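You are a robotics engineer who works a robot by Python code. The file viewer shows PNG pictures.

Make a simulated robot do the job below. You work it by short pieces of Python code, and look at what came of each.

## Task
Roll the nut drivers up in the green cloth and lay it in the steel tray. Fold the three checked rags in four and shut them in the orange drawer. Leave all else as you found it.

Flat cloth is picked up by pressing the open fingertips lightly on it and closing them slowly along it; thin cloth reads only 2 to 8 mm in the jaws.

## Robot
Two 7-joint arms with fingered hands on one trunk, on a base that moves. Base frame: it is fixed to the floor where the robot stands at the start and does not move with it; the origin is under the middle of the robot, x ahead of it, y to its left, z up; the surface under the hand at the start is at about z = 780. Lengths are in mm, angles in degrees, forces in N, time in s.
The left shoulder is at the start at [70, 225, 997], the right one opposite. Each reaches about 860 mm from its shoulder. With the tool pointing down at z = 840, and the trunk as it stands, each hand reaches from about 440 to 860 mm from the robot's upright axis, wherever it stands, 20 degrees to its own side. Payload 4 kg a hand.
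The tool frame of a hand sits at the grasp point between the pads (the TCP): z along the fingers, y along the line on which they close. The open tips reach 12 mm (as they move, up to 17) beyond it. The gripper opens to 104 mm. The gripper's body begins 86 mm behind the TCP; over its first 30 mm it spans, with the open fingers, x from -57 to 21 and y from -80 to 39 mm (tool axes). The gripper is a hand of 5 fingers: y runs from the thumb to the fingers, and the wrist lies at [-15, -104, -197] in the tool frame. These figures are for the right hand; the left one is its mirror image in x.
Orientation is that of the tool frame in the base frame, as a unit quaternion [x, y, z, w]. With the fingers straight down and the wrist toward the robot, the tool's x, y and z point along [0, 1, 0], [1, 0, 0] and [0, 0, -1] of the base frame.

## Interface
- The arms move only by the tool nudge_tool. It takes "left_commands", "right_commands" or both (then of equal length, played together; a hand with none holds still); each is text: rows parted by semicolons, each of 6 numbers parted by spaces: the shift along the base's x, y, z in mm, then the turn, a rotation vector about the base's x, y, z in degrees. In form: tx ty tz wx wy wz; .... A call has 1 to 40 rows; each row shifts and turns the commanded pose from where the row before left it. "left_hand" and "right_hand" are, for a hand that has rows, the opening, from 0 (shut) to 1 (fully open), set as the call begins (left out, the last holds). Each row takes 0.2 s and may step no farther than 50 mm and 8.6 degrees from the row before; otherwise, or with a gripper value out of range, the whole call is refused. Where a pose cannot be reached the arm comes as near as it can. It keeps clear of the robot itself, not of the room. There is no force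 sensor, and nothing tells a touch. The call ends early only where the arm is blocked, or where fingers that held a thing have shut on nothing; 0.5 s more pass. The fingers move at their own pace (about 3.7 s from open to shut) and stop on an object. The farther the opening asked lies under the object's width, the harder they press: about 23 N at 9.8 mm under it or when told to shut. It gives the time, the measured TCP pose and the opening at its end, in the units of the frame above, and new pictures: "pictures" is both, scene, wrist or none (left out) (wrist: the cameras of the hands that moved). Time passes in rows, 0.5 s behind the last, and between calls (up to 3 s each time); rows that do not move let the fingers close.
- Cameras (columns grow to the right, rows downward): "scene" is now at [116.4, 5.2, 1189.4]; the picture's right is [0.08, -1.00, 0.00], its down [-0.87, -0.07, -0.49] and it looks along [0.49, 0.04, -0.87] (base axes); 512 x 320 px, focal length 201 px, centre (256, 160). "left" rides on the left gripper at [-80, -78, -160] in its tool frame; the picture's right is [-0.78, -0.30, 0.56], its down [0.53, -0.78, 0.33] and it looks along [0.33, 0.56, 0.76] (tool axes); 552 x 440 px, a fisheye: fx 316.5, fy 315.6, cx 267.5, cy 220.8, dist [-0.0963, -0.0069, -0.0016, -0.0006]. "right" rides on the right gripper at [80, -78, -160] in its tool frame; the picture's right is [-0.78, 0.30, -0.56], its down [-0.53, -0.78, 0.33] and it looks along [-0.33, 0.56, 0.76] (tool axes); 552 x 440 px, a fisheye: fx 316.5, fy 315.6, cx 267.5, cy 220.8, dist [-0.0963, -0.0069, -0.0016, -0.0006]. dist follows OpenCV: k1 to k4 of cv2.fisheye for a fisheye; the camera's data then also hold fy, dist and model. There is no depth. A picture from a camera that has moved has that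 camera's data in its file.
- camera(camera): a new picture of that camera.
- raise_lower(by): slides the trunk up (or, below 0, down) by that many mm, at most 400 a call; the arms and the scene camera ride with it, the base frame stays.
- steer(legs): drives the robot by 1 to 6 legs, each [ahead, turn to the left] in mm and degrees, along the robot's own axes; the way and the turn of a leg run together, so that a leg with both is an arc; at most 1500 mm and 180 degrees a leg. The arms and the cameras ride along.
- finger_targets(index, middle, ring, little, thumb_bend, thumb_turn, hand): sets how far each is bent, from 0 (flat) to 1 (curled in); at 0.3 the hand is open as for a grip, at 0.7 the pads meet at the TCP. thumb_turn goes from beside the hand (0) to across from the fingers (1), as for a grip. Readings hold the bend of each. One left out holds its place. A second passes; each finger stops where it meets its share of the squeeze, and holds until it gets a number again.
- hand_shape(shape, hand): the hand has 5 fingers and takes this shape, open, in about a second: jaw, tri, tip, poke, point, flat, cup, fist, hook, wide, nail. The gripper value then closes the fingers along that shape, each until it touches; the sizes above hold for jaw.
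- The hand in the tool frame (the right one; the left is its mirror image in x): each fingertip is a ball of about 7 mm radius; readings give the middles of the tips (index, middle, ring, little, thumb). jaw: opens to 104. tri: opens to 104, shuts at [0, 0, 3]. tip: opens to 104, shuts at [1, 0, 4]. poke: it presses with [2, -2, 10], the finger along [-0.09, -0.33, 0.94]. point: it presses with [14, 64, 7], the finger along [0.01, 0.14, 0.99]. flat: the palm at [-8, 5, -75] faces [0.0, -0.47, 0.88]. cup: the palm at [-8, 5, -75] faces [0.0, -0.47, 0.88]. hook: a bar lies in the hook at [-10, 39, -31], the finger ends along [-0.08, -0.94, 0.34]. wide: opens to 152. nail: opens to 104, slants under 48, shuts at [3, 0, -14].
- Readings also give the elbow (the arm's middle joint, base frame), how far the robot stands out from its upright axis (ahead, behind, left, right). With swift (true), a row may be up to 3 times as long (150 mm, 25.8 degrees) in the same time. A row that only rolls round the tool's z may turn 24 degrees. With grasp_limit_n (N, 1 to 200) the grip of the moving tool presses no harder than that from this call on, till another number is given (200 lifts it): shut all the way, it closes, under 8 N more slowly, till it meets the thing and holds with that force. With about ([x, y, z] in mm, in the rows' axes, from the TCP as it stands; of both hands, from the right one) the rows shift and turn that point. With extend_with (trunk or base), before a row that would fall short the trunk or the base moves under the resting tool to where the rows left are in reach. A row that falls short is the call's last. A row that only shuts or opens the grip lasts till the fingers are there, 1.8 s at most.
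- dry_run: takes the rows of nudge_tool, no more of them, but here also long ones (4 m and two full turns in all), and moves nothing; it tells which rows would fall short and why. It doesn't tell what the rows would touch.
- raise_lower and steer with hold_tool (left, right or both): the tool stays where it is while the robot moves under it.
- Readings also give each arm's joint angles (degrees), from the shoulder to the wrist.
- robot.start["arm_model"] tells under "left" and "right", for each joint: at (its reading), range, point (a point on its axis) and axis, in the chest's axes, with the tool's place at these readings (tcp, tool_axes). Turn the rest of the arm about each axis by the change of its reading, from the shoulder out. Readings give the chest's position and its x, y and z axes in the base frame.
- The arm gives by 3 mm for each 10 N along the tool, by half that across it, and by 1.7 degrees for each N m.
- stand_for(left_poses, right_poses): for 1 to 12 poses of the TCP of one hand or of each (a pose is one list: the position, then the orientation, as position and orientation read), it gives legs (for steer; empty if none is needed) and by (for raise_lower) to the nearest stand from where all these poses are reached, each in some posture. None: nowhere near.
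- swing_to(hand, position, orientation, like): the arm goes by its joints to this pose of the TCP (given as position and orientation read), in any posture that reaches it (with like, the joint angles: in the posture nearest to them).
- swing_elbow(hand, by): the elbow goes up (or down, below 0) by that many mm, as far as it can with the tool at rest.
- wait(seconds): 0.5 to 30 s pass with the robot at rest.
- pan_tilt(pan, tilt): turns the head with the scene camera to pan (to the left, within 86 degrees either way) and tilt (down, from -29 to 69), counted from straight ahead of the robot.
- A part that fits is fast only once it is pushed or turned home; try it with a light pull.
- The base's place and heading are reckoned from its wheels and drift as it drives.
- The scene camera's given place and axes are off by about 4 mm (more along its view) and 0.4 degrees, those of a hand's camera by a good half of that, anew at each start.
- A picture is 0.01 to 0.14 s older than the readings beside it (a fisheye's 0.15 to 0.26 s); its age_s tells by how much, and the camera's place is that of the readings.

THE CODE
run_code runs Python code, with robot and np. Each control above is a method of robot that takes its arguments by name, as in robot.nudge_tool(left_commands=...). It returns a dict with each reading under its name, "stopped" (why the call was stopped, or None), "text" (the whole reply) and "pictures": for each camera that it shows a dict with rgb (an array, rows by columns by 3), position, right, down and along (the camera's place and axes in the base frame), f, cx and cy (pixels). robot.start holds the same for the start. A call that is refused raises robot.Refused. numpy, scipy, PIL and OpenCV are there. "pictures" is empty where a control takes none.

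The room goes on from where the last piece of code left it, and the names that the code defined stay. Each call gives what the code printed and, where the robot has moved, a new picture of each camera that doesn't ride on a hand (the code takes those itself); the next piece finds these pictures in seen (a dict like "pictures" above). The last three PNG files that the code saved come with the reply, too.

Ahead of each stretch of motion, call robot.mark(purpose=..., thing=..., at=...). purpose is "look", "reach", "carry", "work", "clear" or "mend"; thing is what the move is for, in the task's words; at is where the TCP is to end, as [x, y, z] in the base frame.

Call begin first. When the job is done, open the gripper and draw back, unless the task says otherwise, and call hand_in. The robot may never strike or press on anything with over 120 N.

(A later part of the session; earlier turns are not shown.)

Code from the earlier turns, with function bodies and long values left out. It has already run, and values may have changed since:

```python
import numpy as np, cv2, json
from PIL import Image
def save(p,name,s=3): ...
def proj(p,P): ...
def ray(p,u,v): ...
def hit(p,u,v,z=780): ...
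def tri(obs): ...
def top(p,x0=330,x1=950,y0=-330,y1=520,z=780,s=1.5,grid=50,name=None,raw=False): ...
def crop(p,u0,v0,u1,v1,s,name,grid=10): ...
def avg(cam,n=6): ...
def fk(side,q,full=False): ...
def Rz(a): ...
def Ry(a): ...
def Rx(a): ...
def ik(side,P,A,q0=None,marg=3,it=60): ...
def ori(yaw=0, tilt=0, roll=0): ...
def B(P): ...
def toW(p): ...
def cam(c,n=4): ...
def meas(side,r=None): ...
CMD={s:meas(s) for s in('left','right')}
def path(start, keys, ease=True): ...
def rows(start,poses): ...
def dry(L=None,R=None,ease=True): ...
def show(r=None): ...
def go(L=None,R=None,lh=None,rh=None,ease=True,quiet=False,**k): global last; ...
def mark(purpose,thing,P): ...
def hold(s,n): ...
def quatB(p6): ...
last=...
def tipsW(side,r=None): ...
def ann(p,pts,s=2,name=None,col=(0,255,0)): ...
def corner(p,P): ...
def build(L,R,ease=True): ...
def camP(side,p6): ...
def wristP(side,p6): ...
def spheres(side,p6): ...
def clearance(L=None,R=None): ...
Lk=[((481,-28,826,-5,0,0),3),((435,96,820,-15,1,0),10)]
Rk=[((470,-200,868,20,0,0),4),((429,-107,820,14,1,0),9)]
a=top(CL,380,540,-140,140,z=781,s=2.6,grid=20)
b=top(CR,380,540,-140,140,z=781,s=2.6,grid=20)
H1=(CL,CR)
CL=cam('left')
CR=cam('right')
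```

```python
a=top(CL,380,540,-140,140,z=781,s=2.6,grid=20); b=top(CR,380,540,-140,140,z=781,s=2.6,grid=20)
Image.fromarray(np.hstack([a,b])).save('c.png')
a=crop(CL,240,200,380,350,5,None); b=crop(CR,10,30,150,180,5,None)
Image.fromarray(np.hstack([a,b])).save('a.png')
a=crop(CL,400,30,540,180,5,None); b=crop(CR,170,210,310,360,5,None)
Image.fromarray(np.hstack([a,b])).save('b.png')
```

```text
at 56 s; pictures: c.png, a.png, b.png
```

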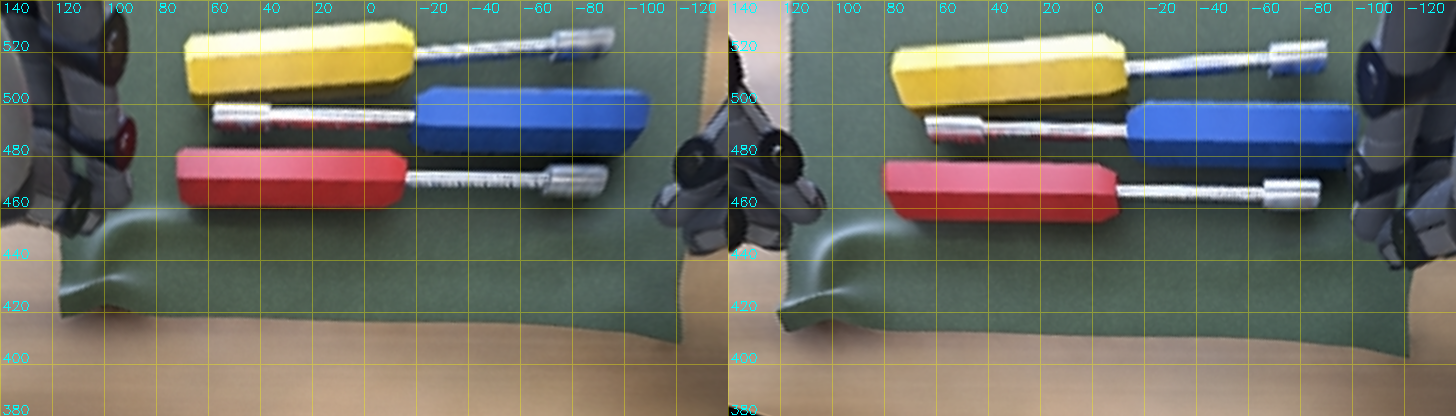

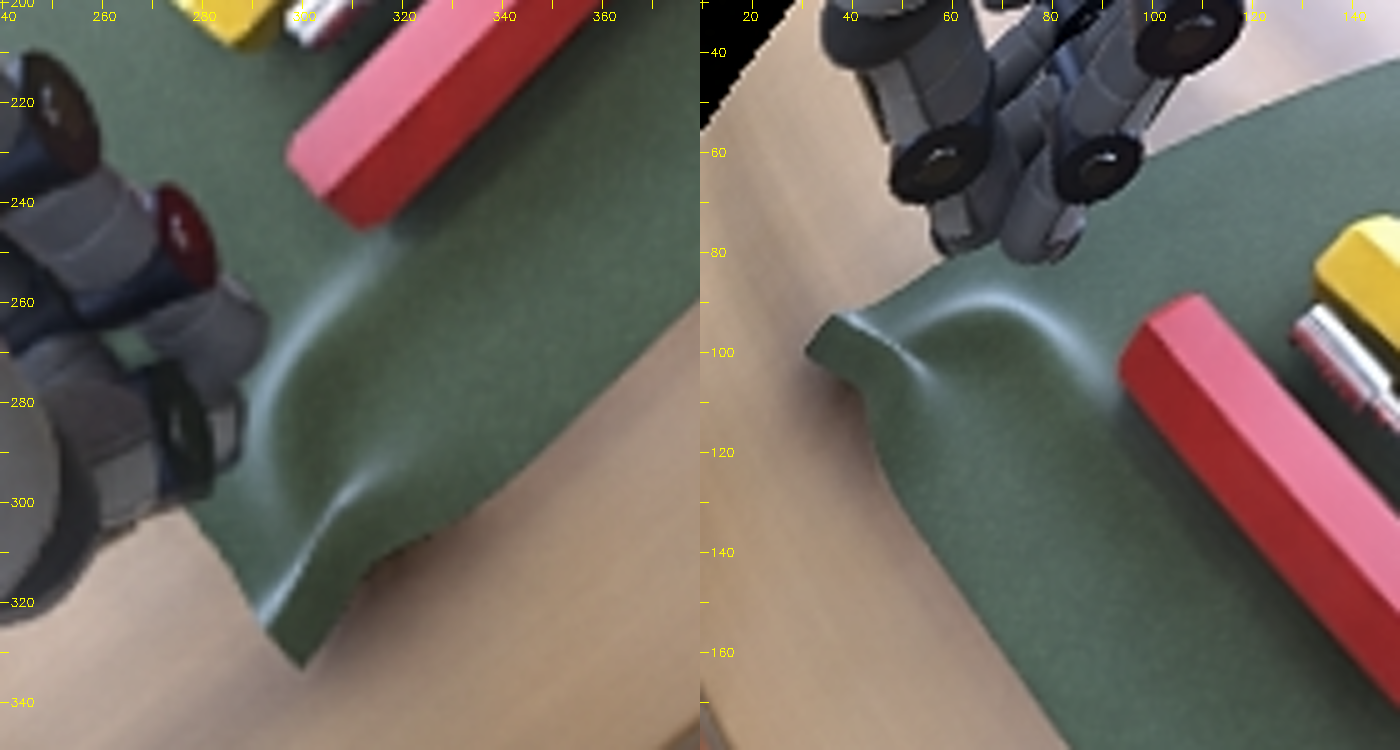

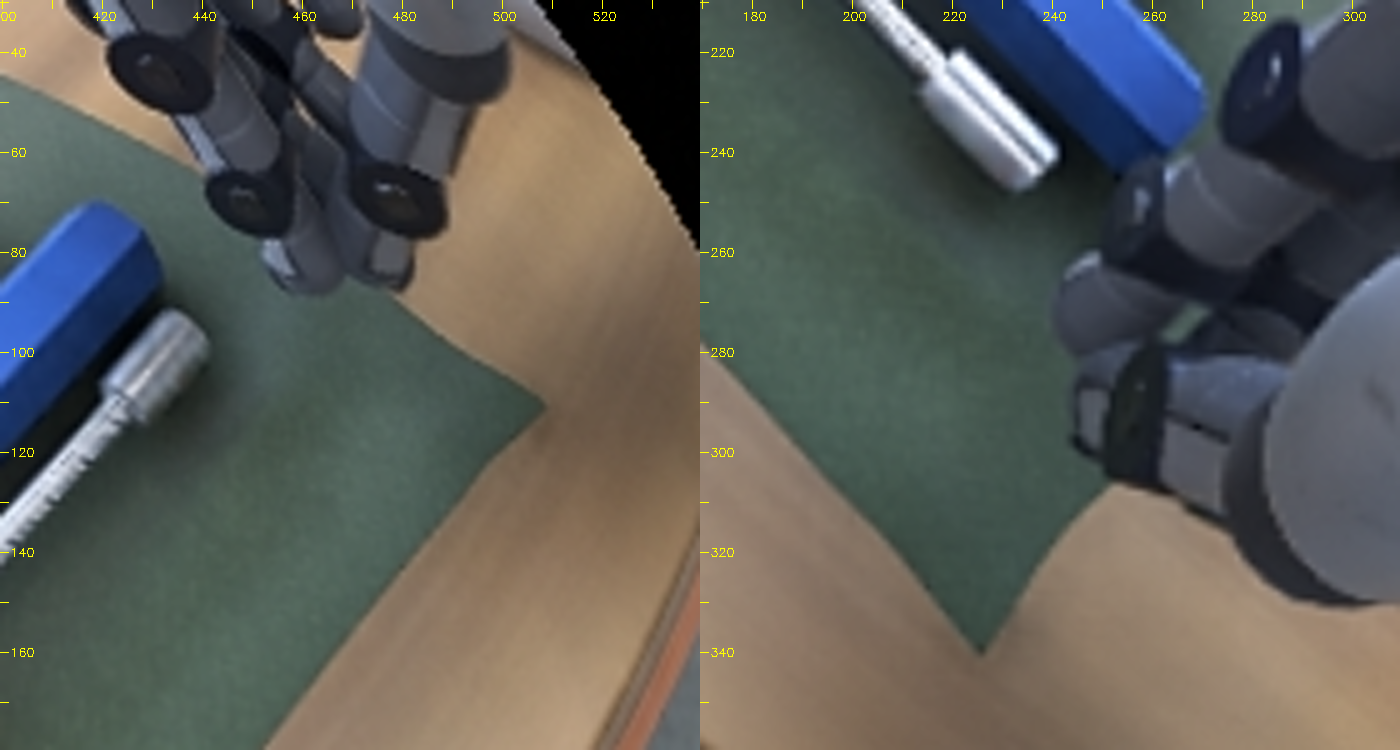

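```python
print('left corner',tri([(CL,300,333),(CR,31,99.5)]))
print('left ridge end',tri([(CL,292,324),(CR,37,92)]))
print('right corner',tri([(CL,509,111),(CR,225.5,341)]))
print('before: left',tri([(H1[0],592/2,680/2),(H1[1],61/2,203/2)]),'right',tri([(H1[0],1011/2,216/2),(H1[1],467/2,675/2)]))
print('far left',tri([(CL,361/2,293/2),(CR,461/2,40/2)]),tri([(H1[0],362/2,294/2),(H1[1],463/2,42/2)]))
print('handle post L',tri([(H1[0],836/2,616/2),(H1[1],98/2,458/2)]),'R',tri([(H1[0],1012/2,405/2),(H1[1],290/2,672/2)]))
print('handle bend L',tri([(H1[0],878/2,660/2),(H1[1],63/2,505/2)]),'R',tri([(H1[0],1045/2,452/2),(H1[1],254/2,714/2)]))
print(tipsW('left').round(1),tipsW('right').round(1))
```

```text
left corner (array([413.5, 113.6, 786. ]), array([2.3, 2.3]))
left ridge end (array([419.4, 112. , 792.5]), array([2.7, 2.7]))
right corner (array([ 405.7, -123.4,  778.1]), array([2.7, 2.7]))
before: left (array([406.6, 123.8, 777.6]), array([2.3, 2.3])) right (array([ 401.6, -127.6,  780.2]), array([2.4, 2.4]))
far left (array([699.8, 113.6, 781.2]), array([1.6, 1.6])) (array([693.5, 113.6, 783.8]), array([1.5, 1.5]))
handle post L (array([377.7,  46.1, 681.8]), array([3., 3.])) R (array([373.7, -92.2, 690.8]), array([2.6, 2.6]))
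handle bend L (array([346.1,  44.8, 674.2]), array([2.4, 2.4])) R (array([344.5, -93.8, 674.3]), array([1.5, 1.5]))
[[447.7  87.9 811.7]
 [447.1 106.8 812.9]
 [454.5 121.2 816.1]
 [459.7 136.2 828.8]
 [441.9  96.4 813.7]] [[ 442.6  -99.8  810.7]
 [ 443.2 -117.3  810.8]
 [ 449.8 -133.7  814.9]
 [ 455.4 -147.3  827.5]
 [ 436.4 -109.   812.4]]
at 56 s; pictures: none, as the robot has not moved
```

```python
mark('mend','green cloth, near corners',(430,98,791))
go(L=[((425,98,806,-12,1,0),7),((425,98,790.2,-12,1,0),3)],R=[((436,-108,806,10,1,0),7),((437,-108,791.2,10,1,0),3)],lh=38,rh=38)
A1=(cam('left'),cam('right'))
print(tipsW('left').round(1),tipsW('right').round(1))
go(L=[((433,96.3,790.2,-12,1,0),4)],R=[((447,-106.3,791.2,10,1,0),4)],lh=16,rh=16,ease=False)
A2=(cam('left'),cam('right'))
print(tipsW('left').round(1),tipsW('right').round(1))
def quad(P,name):
    CL,CR=P
    im=np.vstack([np.hstack([crop(CL,230,210,370,350,4,None,0),crop(CR,0,30,140,170,4,None,0)]),np.hstack([crop(CL,400,30,540,170,4,None,0),crop(CR,170,210,310,350,4,None,0)])])
    Image.fromarray(im).save(name)
quad(A1,'a.png'); quad(A2,'b.png')
```

```text
t 58.4 stopped None chest z 1056.4
  left [423.6, 97.3, 792.2, -11.9, 1.1, -0.0] err [-1.4, -0.7, 2.0, 0.1, 0.1, -0.0] w 39.2 q [65.0, 44.0, -80.0, 136.0, 35.0, -88.0, 75.0]
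  right [436.4, -107.8, 792.3, 9.8, 0.8, -0.2] err [-0.6, 0.2, 1.1, -0.2, -0.2, -0.2] w 39.6 q [42.0, 38.0, -54.0, 135.0, 29.0, -98.0, 59.0]
[[447.8  85.7 789.4]
 [451.7 102.7 789.2]
 [454.7 119.  793.2]
 [460.2 133.3 805.2]
 [396.7 102.3 788.5]] [[ 460.6  -96.8  788.5]
 [ 463.8 -114.8  789.4]
 [ 466.3 -130.9  792.2]
 [ 471.5 -144.3  804.8]
 [ 410.  -112.1  788.7]]
t 59.7 stopped None chest z 1056.3
  left [432.0, 96.1, 791.7, -11.9, 1.1, -0.0] err [-1.0, -0.2, 1.5, 0.1, 0.1, -0.0] w 16.3 q [65.0, 44.0, -79.0, 135.0, 35.0, -87.0, 74.0]
  right [446.4, -106.4, 791.1, 9.7, 0.8, -0.2] err [-0.6, -0.1, -0.1, -0.3, -0.2, -0.2] w 17.0 q [43.0, 38.0, -54.0, 133.0, 29.0, -97.0, 58.0]
[[440.5  89.6 789.1]
 [445.7 104.2 789.5]
 [450.7 120.4 792.8]
 [455.1 134.3 804.4]
 [430.5  94.8 794. ]] [[ 456.6  -98.7  789.2]
 [ 461.6 -115.4  789.9]
 [ 463.9 -130.8  791.5]
 [ 468.1 -145.8  803.1]
 [ 443.8 -104.5  793.4]]
at 60 s; pictures: scene, a.png, b.png
```

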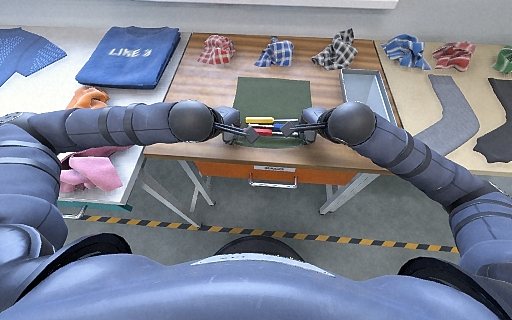

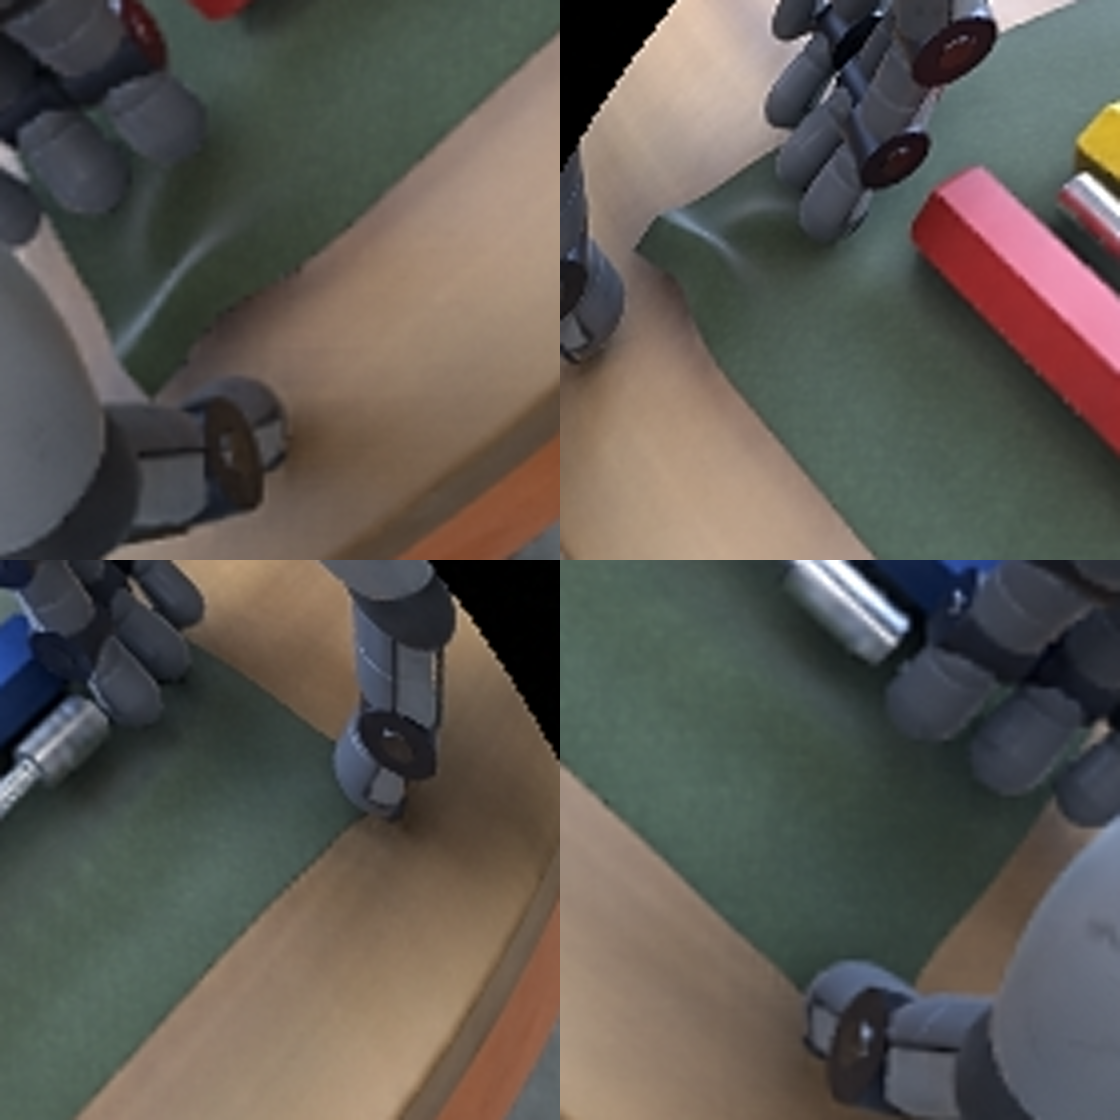

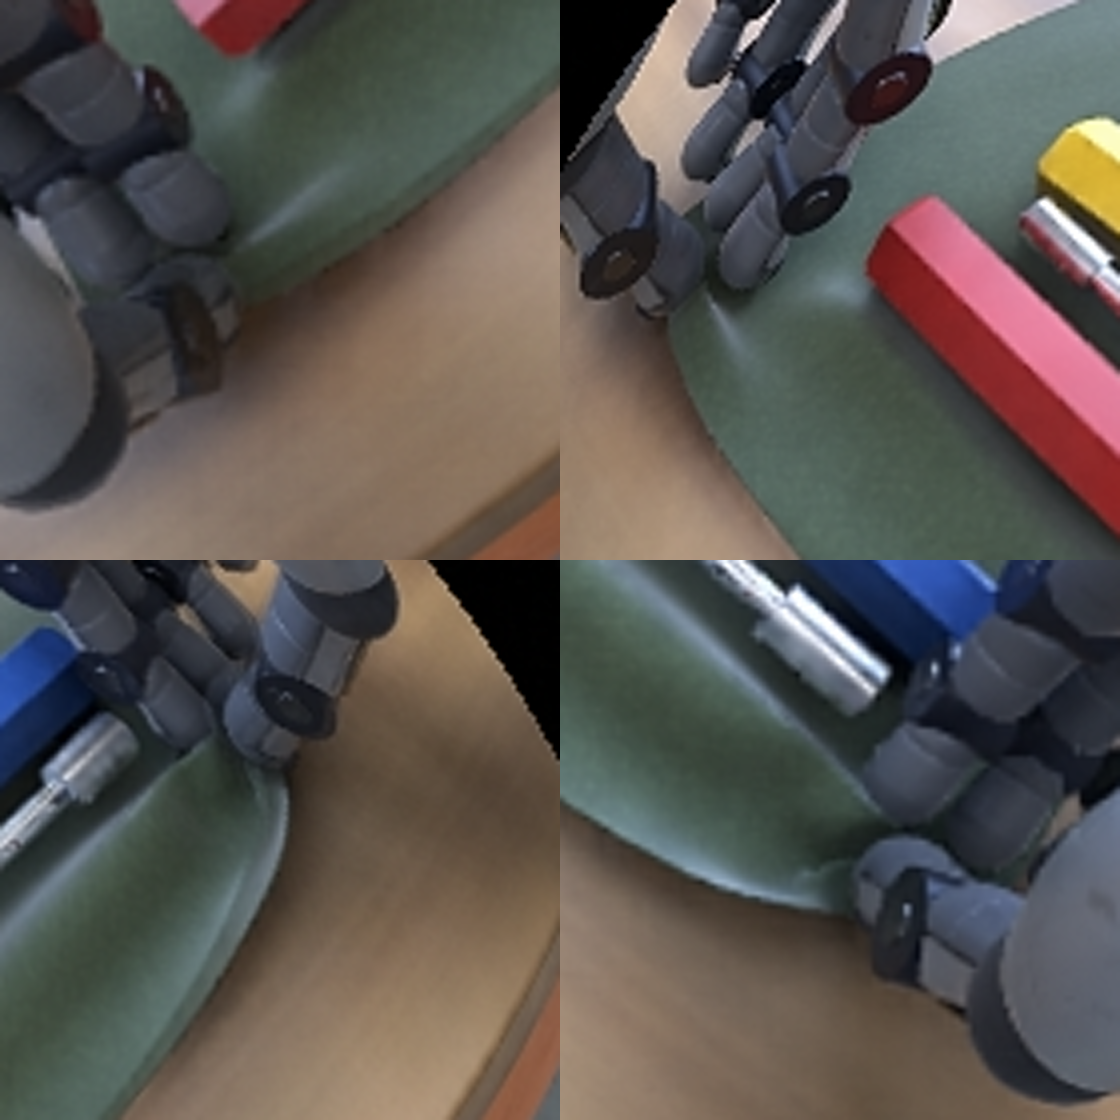

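```python
print(last['left_fingertips'],last['left_bend'],last['right_fingertips'],last['right_bend'])
go(L=hold('left',1),R=hold('right',1),lh=0,rh=0,grasp_limit_n=15)
A3=(cam('left'),cam('right'))
print(last['left_fingertips'],last['left_bend'],last['right_fingertips'],last['right_bend'])
quad(A3,'a.png')
```

```text
[[-4.7, 9.6, 2.8], [10.7, 11.7, 2.4], [27.6, 13.3, -0.8], [42.1, 15.0, -12.4], [-1.6, -1.1, -2.3]] [0.7, 0.68, 0.66, 0.66, 0.79, 1.0] [[5.8, 11.3, 2.0], [-11.5, 13.4, 1.4], [-27.0, 13.1, -0.1], [-42.6, 14.9, -11.7], [2.3, -2.2, -2.3]] [0.69, 0.67, 0.66, 0.66, 0.65, 1.0]
t 61.3 stopped None chest z 1056.3
  left [431.8, 96.3, 791.7, -11.9, 1.1, -0.0] err [-1.2, -0.0, 1.5, 0.1, 0.1, -0.0] w 6.3 q [65.0, 44.0, -79.0, 135.0, 35.0, -87.0, 74.0]
  right [446.4, -106.2, 791.6, 9.7, 0.8, -0.2] err [-0.6, 0.1, 0.4, -0.3, -0.2, -0.2] w 8.1 q [43.0, 38.0, -54.0, 133.0, 29.0, -97.0, 58.0]
[[-5.6, 9.0, 3.2], [10.4, 7.0, 2.4], [27.4, 4.8, 1.3], [43.6, 7.0, -12.1], [0.0, -3.1, 0.2]] [0.7, 0.71, 0.7, 0.71, 0.69, 1.0] [[5.4, 8.5, 2.9], [-10.1, 8.9, 2.1], [-26.8, 6.8, -0.1], [-41.6, 7.9, -11.5], [0.8, -4.0, 0.4]] [0.7, 0.7, 0.7, 0.71, 0.68, 1.0]
at 61 s; pictures: scene, a.png
```

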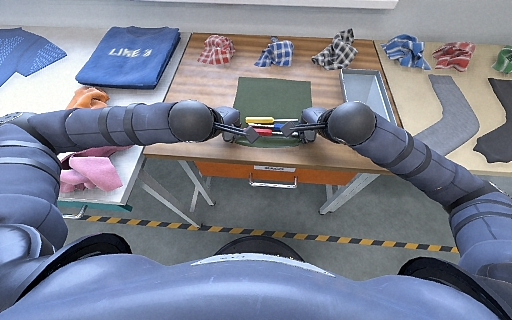

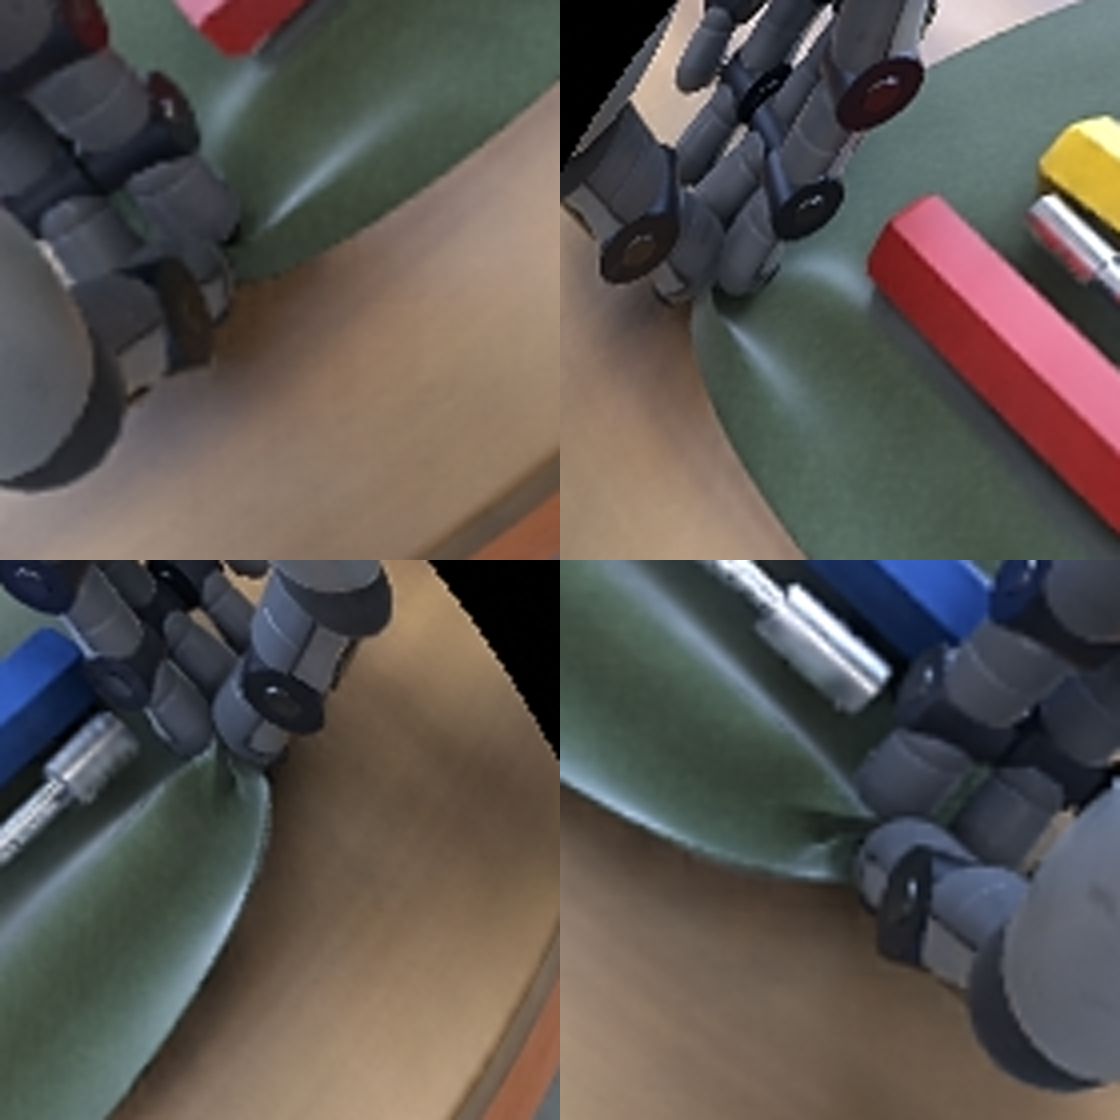

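```python
mark('work','green cloth, flap over the drivers',(455,96,815))
go(L=[((448,97,812,-12,1,0),5)],R=[((455,-107,813,10,1,0),5)])
CL=cam('left'); CR=cam('right')
ann(CL,[],name='a.png'); ann(CR,[],name='b.png')
```

```text
t 62.8 stopped None chest z 1057.6
  left [446.9, 96.8, 813.5, -11.9, 1.2, 0.1] err [-1.1, -0.2, 1.5, 0.1, 0.2, 0.1] w 2.2 q [68.0, 44.0, -77.0, 133.0, 40.0, -87.0, 72.0]
  right [454.1, -106.4, 813.1, 9.7, 0.8, -0.2] err [-0.9, 0.6, 0.1, -0.3, -0.2, -0.2] w 7.8 q [46.0, 37.0, -52.0, 132.0, 32.0, -99.0, 57.0]
at 65 s; pictures: scene, a.png, b.png
```

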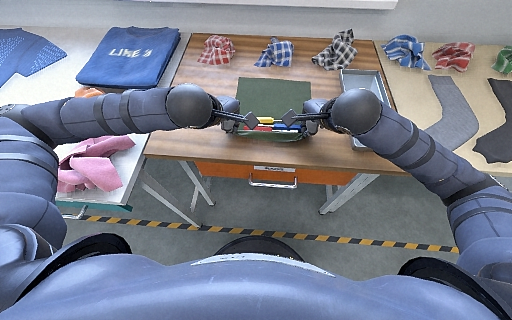

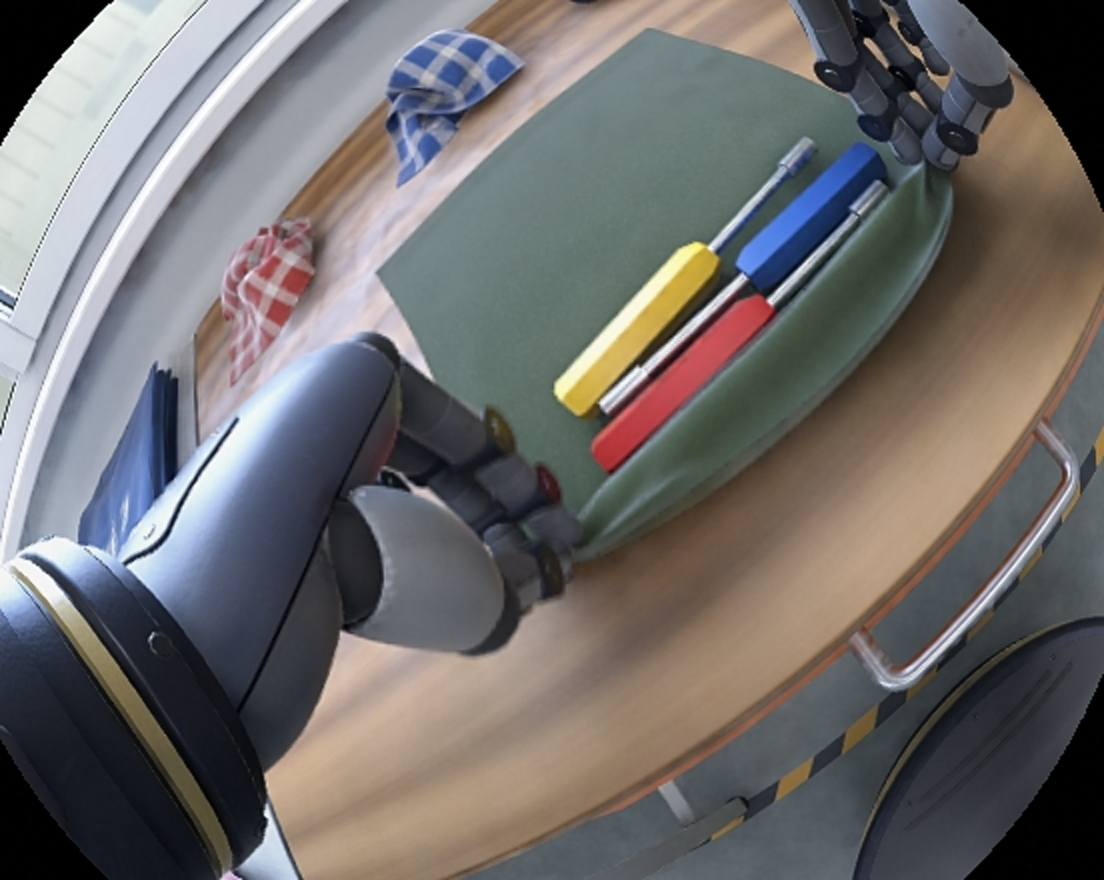

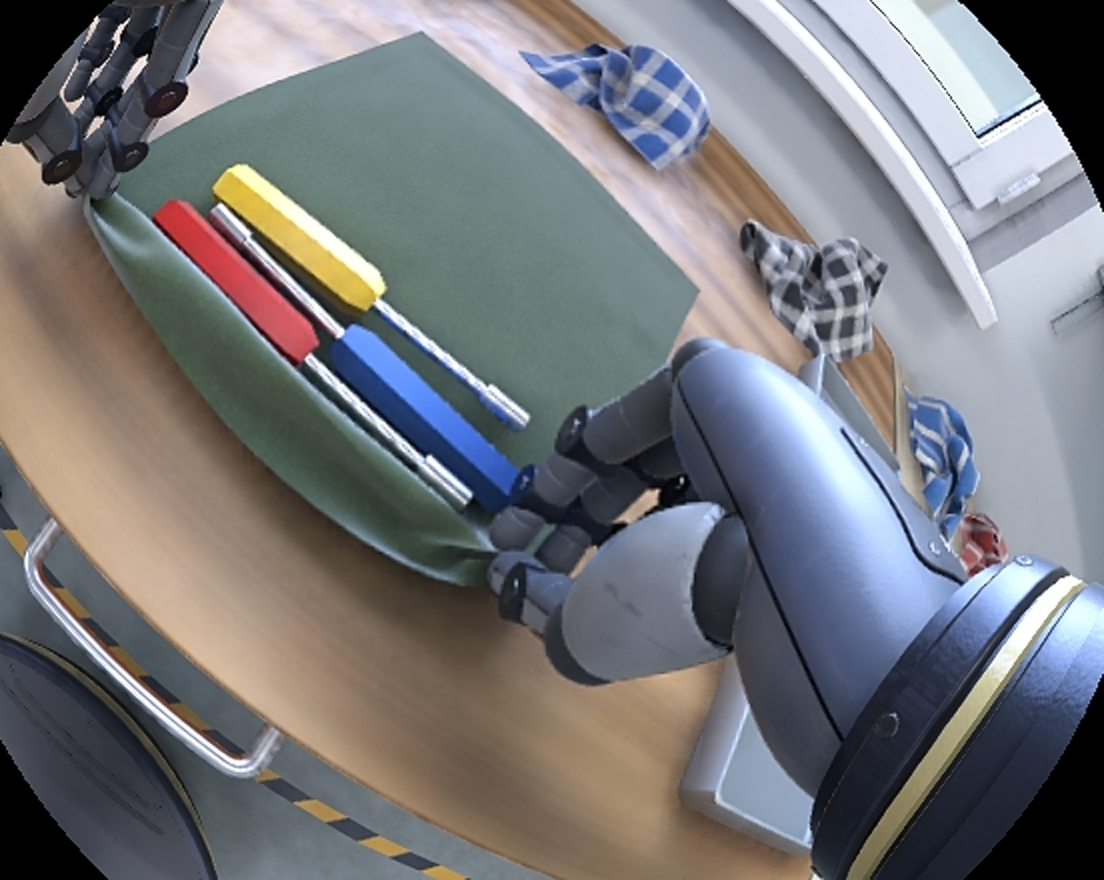

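```python
mark('work','green cloth, flap over the drivers',(515,101,826))
go(L=[((475,101,826,-12,1,0),5),((515,101,826,-12,1,0),6)],R=[((478,-111,827,10,1,0),5),((515,-111,827,10,1,0),6)])
CL=cam('left'); CR=cam('right')
ann(CL,[],name='a.png'); ann(CR,[],name='b.png')
```

```text
t 67.1 stopped None chest z 1057.2
  left [514.1, 100.0, 827.7, -12.1, 1.1, -0.0] err [-0.9, -1.0, 1.7, -0.1, 0.1, -0.0] w 0.4 q [71.0, 41.0, -74.0, 120.0, 45.0, -82.0, 63.0]
  right [514.9, -110.9, 827.2, 9.7, 0.7, -0.1] err [-0.1, 0.1, 0.2, -0.3, -0.3, -0.1] w 7.8 q [51.0, 35.0, -51.0, 121.0, 36.0, -94.0, 51.0]
at 67 s; pictures: scene, a.png, b.png
```

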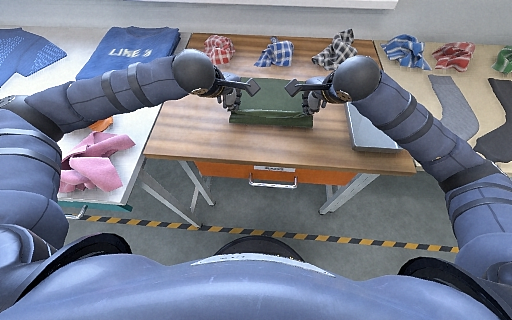

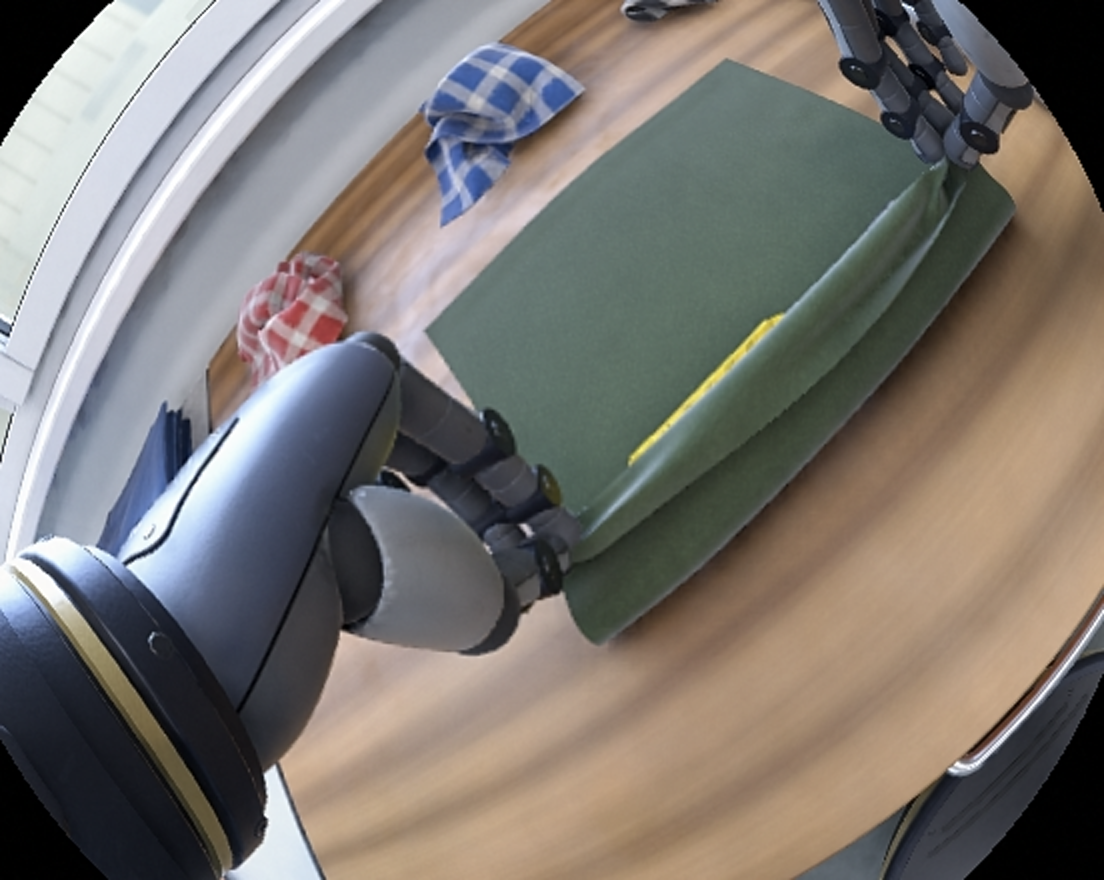

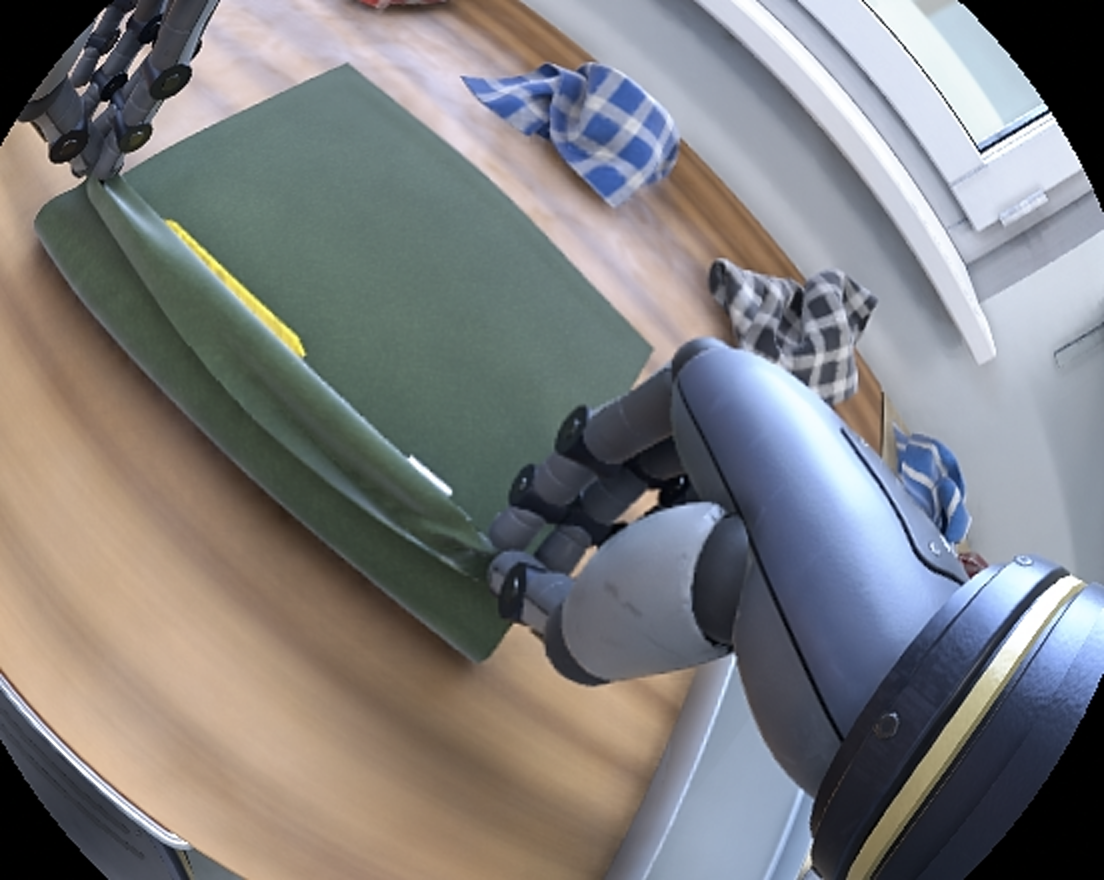

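```python
def two(CL,CR,x0,x1,y0,y1,z,s,name,grid=20):
    a=top(CL,x0,x1,y0,y1,z=z,s=s,grid=grid); b=top(CR,x0,x1,y0,y1,z=z,s=s,grid=grid)
    Image.fromarray(np.hstack([a,b])).save(name)
two(CL,CR,440,720,-140,140,792,2.6,'c.png')
print('yellow far-left',tri([(CL,630/2,462/2),(CR,170/2,220/2)]),'yellow front',tri([(CL,778/2,314/2),(CR,304/2,350/2)]))
print('bight L',tri([(CL,598/2,643/2),(CR,36/2,222/2)]),'bight R',tri([(CL,1014/2,208/2),(CR,482/2,660/2)]))
```

```text
yellow far-left (array([535.3,  65.1, 798.5]), array([1.5, 1.5])) yellow front (array([539.7, -12.3, 792.7]), array([1.8, 1.8]))
bight L (array([490.2, 111.4, 798.1]), array([1.4, 1.4])) bight R (array([ 496.1, -134.5,  780.8]), array([1.8, 1.8]))
at 67 s; pictures: c.png
```

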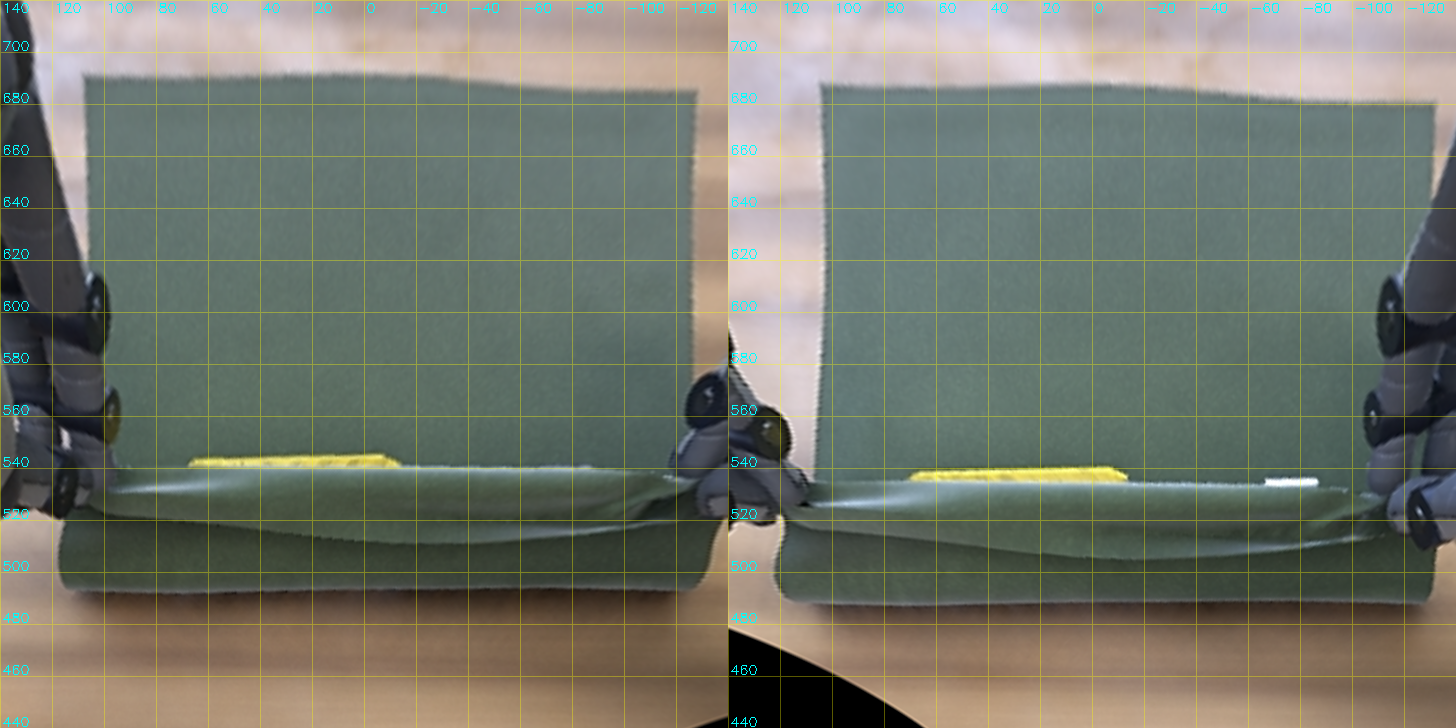

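```python
mark('work','green cloth, flap over the drivers',(564,100,797))
go(L=[((546,101,819,-12,-3,0),5),((565,100,797,-12,-12,0),6)],R=[((546,-111,820,10,-3,0),5),((564,-111,798,10,-12,0),6)])
CL=cam('left'); CR=cam('right')
ann(CL,[],name='a.png'); ann(CR,[],name='b.png')
two(CL,CR,440,720,-140,140,792,2.6,'c.png')
```

```text
t 70.0 stopped None chest z 1056.9
  left [563.4, 99.1, 798.6, -12.1, -12.0, -0.1] err [-1.6, -0.9, 1.6, -0.1, -0.0, -0.1] w 0.4 q [73.0, 33.0, -75.0, 98.0, 58.0, -81.0, 50.0]
  right [563.5, -110.3, 798.5, 9.8, -12.1, -0.2] err [-0.5, 0.7, 0.5, -0.2, -0.1, -0.2] w 7.8 q [56.0, 28.0, -52.0, 99.0, 44.0, -95.0, 41.0]
at 70 s; pictures: scene, a.png, b.png, c.png
```

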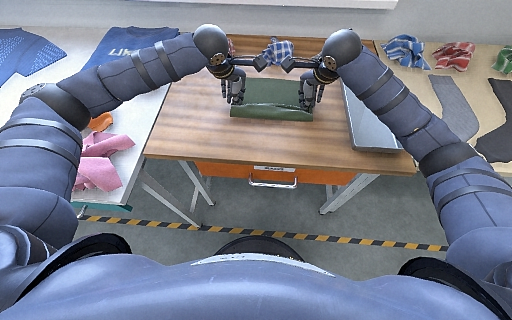

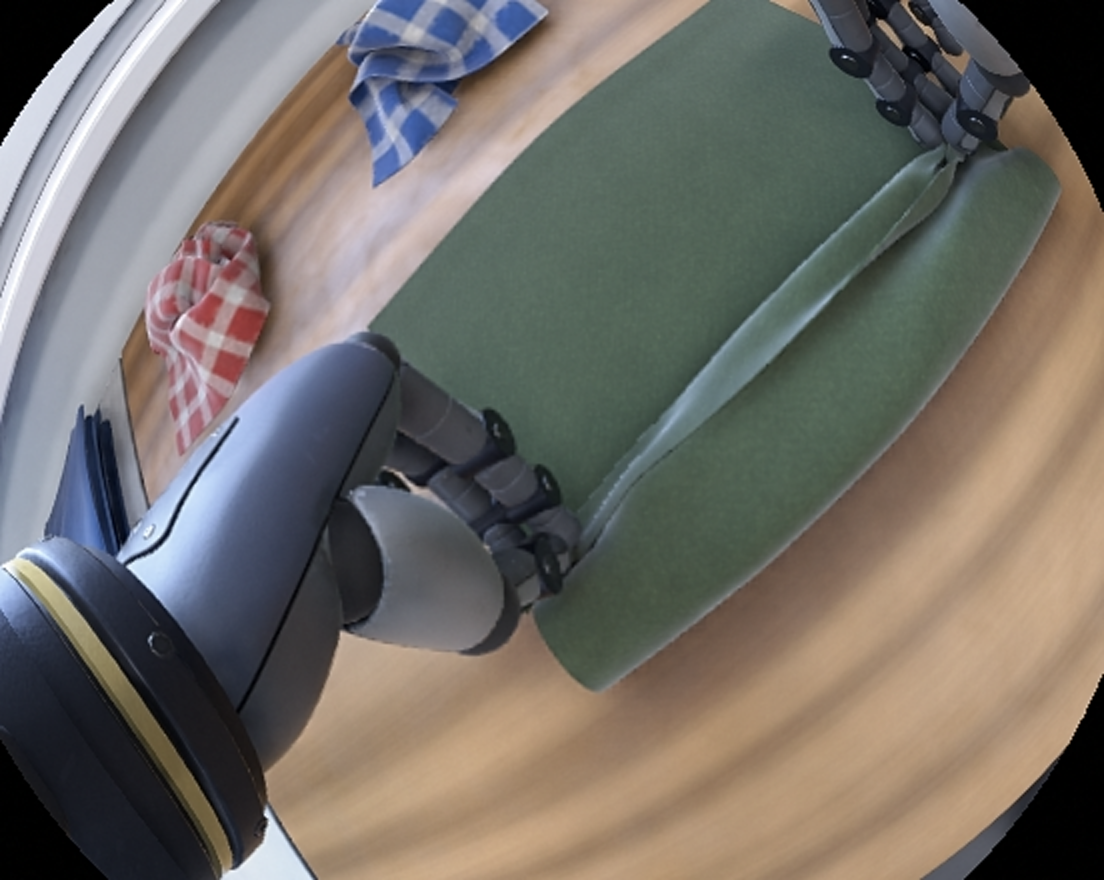

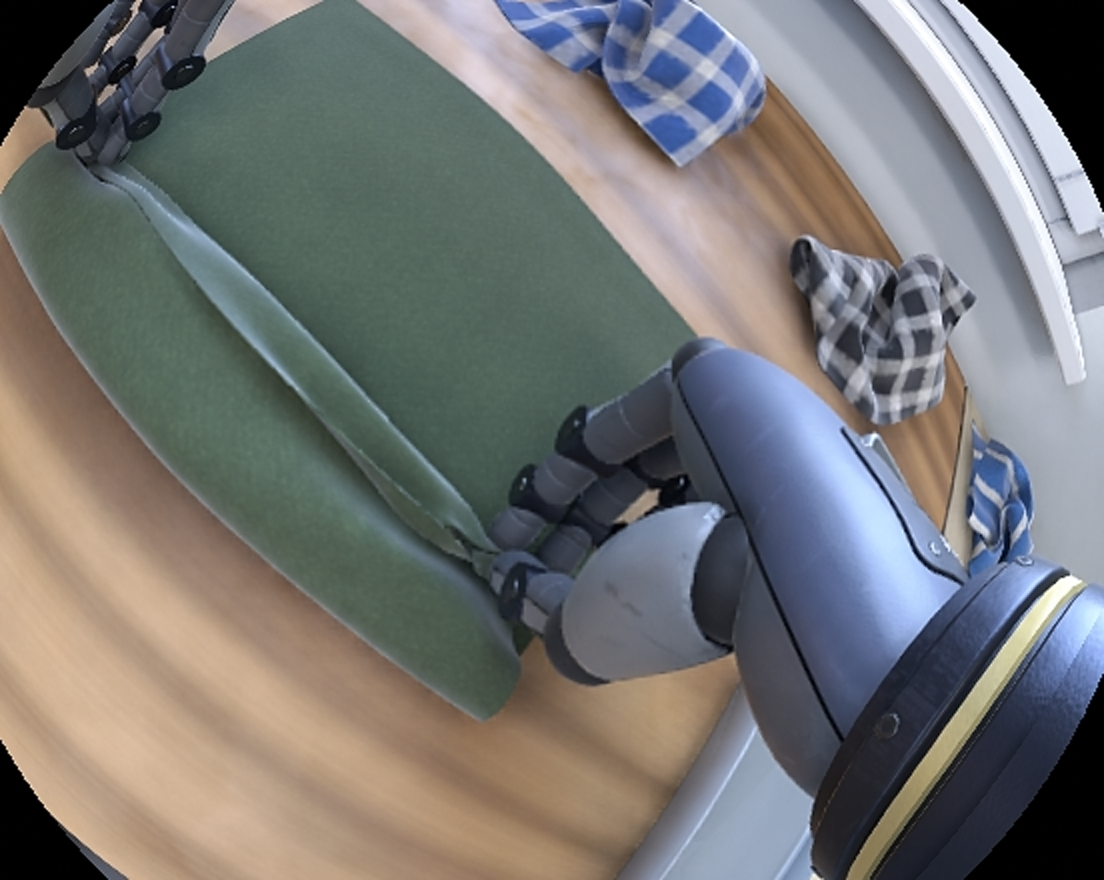

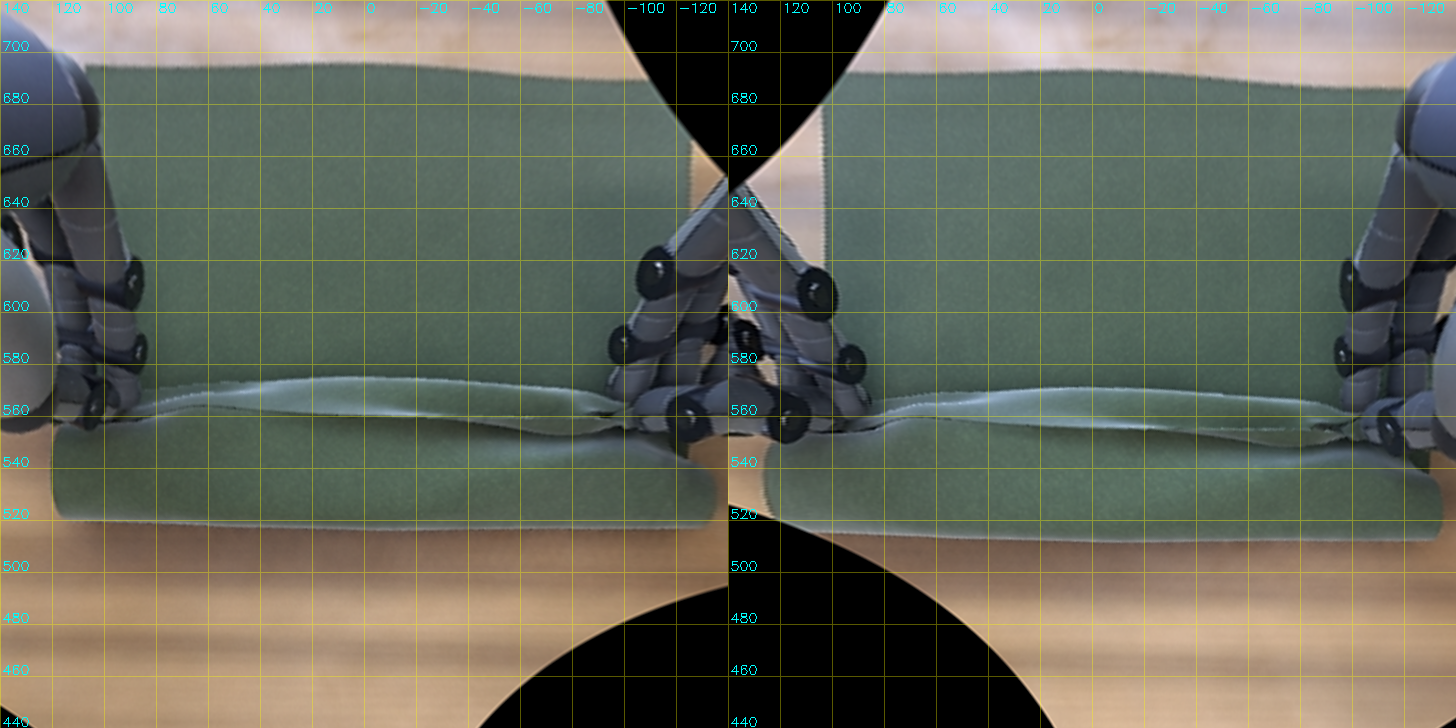

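```python
mark('clear','green cloth',(560,200,850))
go(L=[((569,100,798,-12,-12,0),3)],R=[((567,-111,799,10,-12,0),3)],lh=20,rh=22,quiet=True)
Lk=[((572,104,828,-14,-8,0),3),((600,205,835,-80,8,0),12)]
Rk=[((570,-112,830,10,-6,0),3),((480,-60,850,0,28,0),12)]
print(clearance(Lk,Rk)); dry(Lk,Rk)
go(L=Lk,R=Rk,lh=36)
CL=cam('left'); CR=cam('right')
ann(CL,[],name='a.png'); ann(CR,[],name='b.png')
two(CL,CR,440,720,-140,140,792,2.6,'c.png')
```

```text
[18, 22, 28, 35, 47, 62, 82, 105, 131, 159, 186, 212, 220, 226, 229]
{'left': array([13.1,  7.7]), 'right': array([13.1,  3.7])}
every row is in reach
left fingertips at the last pose, as now bent (base frame): [[533.0, 324.0, 835.0], [549.0, 331.0, 835.0], [564.0, 339.0, 839.0], [578.0, 345.0, 851.0], [524.0, 359.0, 831.0]]
right fingertips at the last pose, as now bent (base frame): [[495.0, 68.0, 855.0], [499.0, 51.0, 855.0], [502.0, 36.0, 859.0], [502.0, 19.0, 871.0], [465.0, 54.0, 839.0]]
t 74.7 stopped None chest z 1056.8
  left [598.9, 203.4, 836.5, -79.9, 8.4, -0.0] err [-1.1, -1.6, 1.5, 0.1, 0.4, -0.0] w 34.8 q [68.0, 44.0, -60.0, 74.0, 109.0, -73.0, -58.0]
  right [479.4, -60.1, 849.9, -0.1, 27.9, 0.2] err [-0.6, -0.1, -0.1, -0.1, -0.1, 0.2] w 21.8 q [46.0, 28.0, -67.0, 135.0, -8.0, -103.0, 68.0]
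at 75 s; pictures: scene, a.png, b.png, c.png
```

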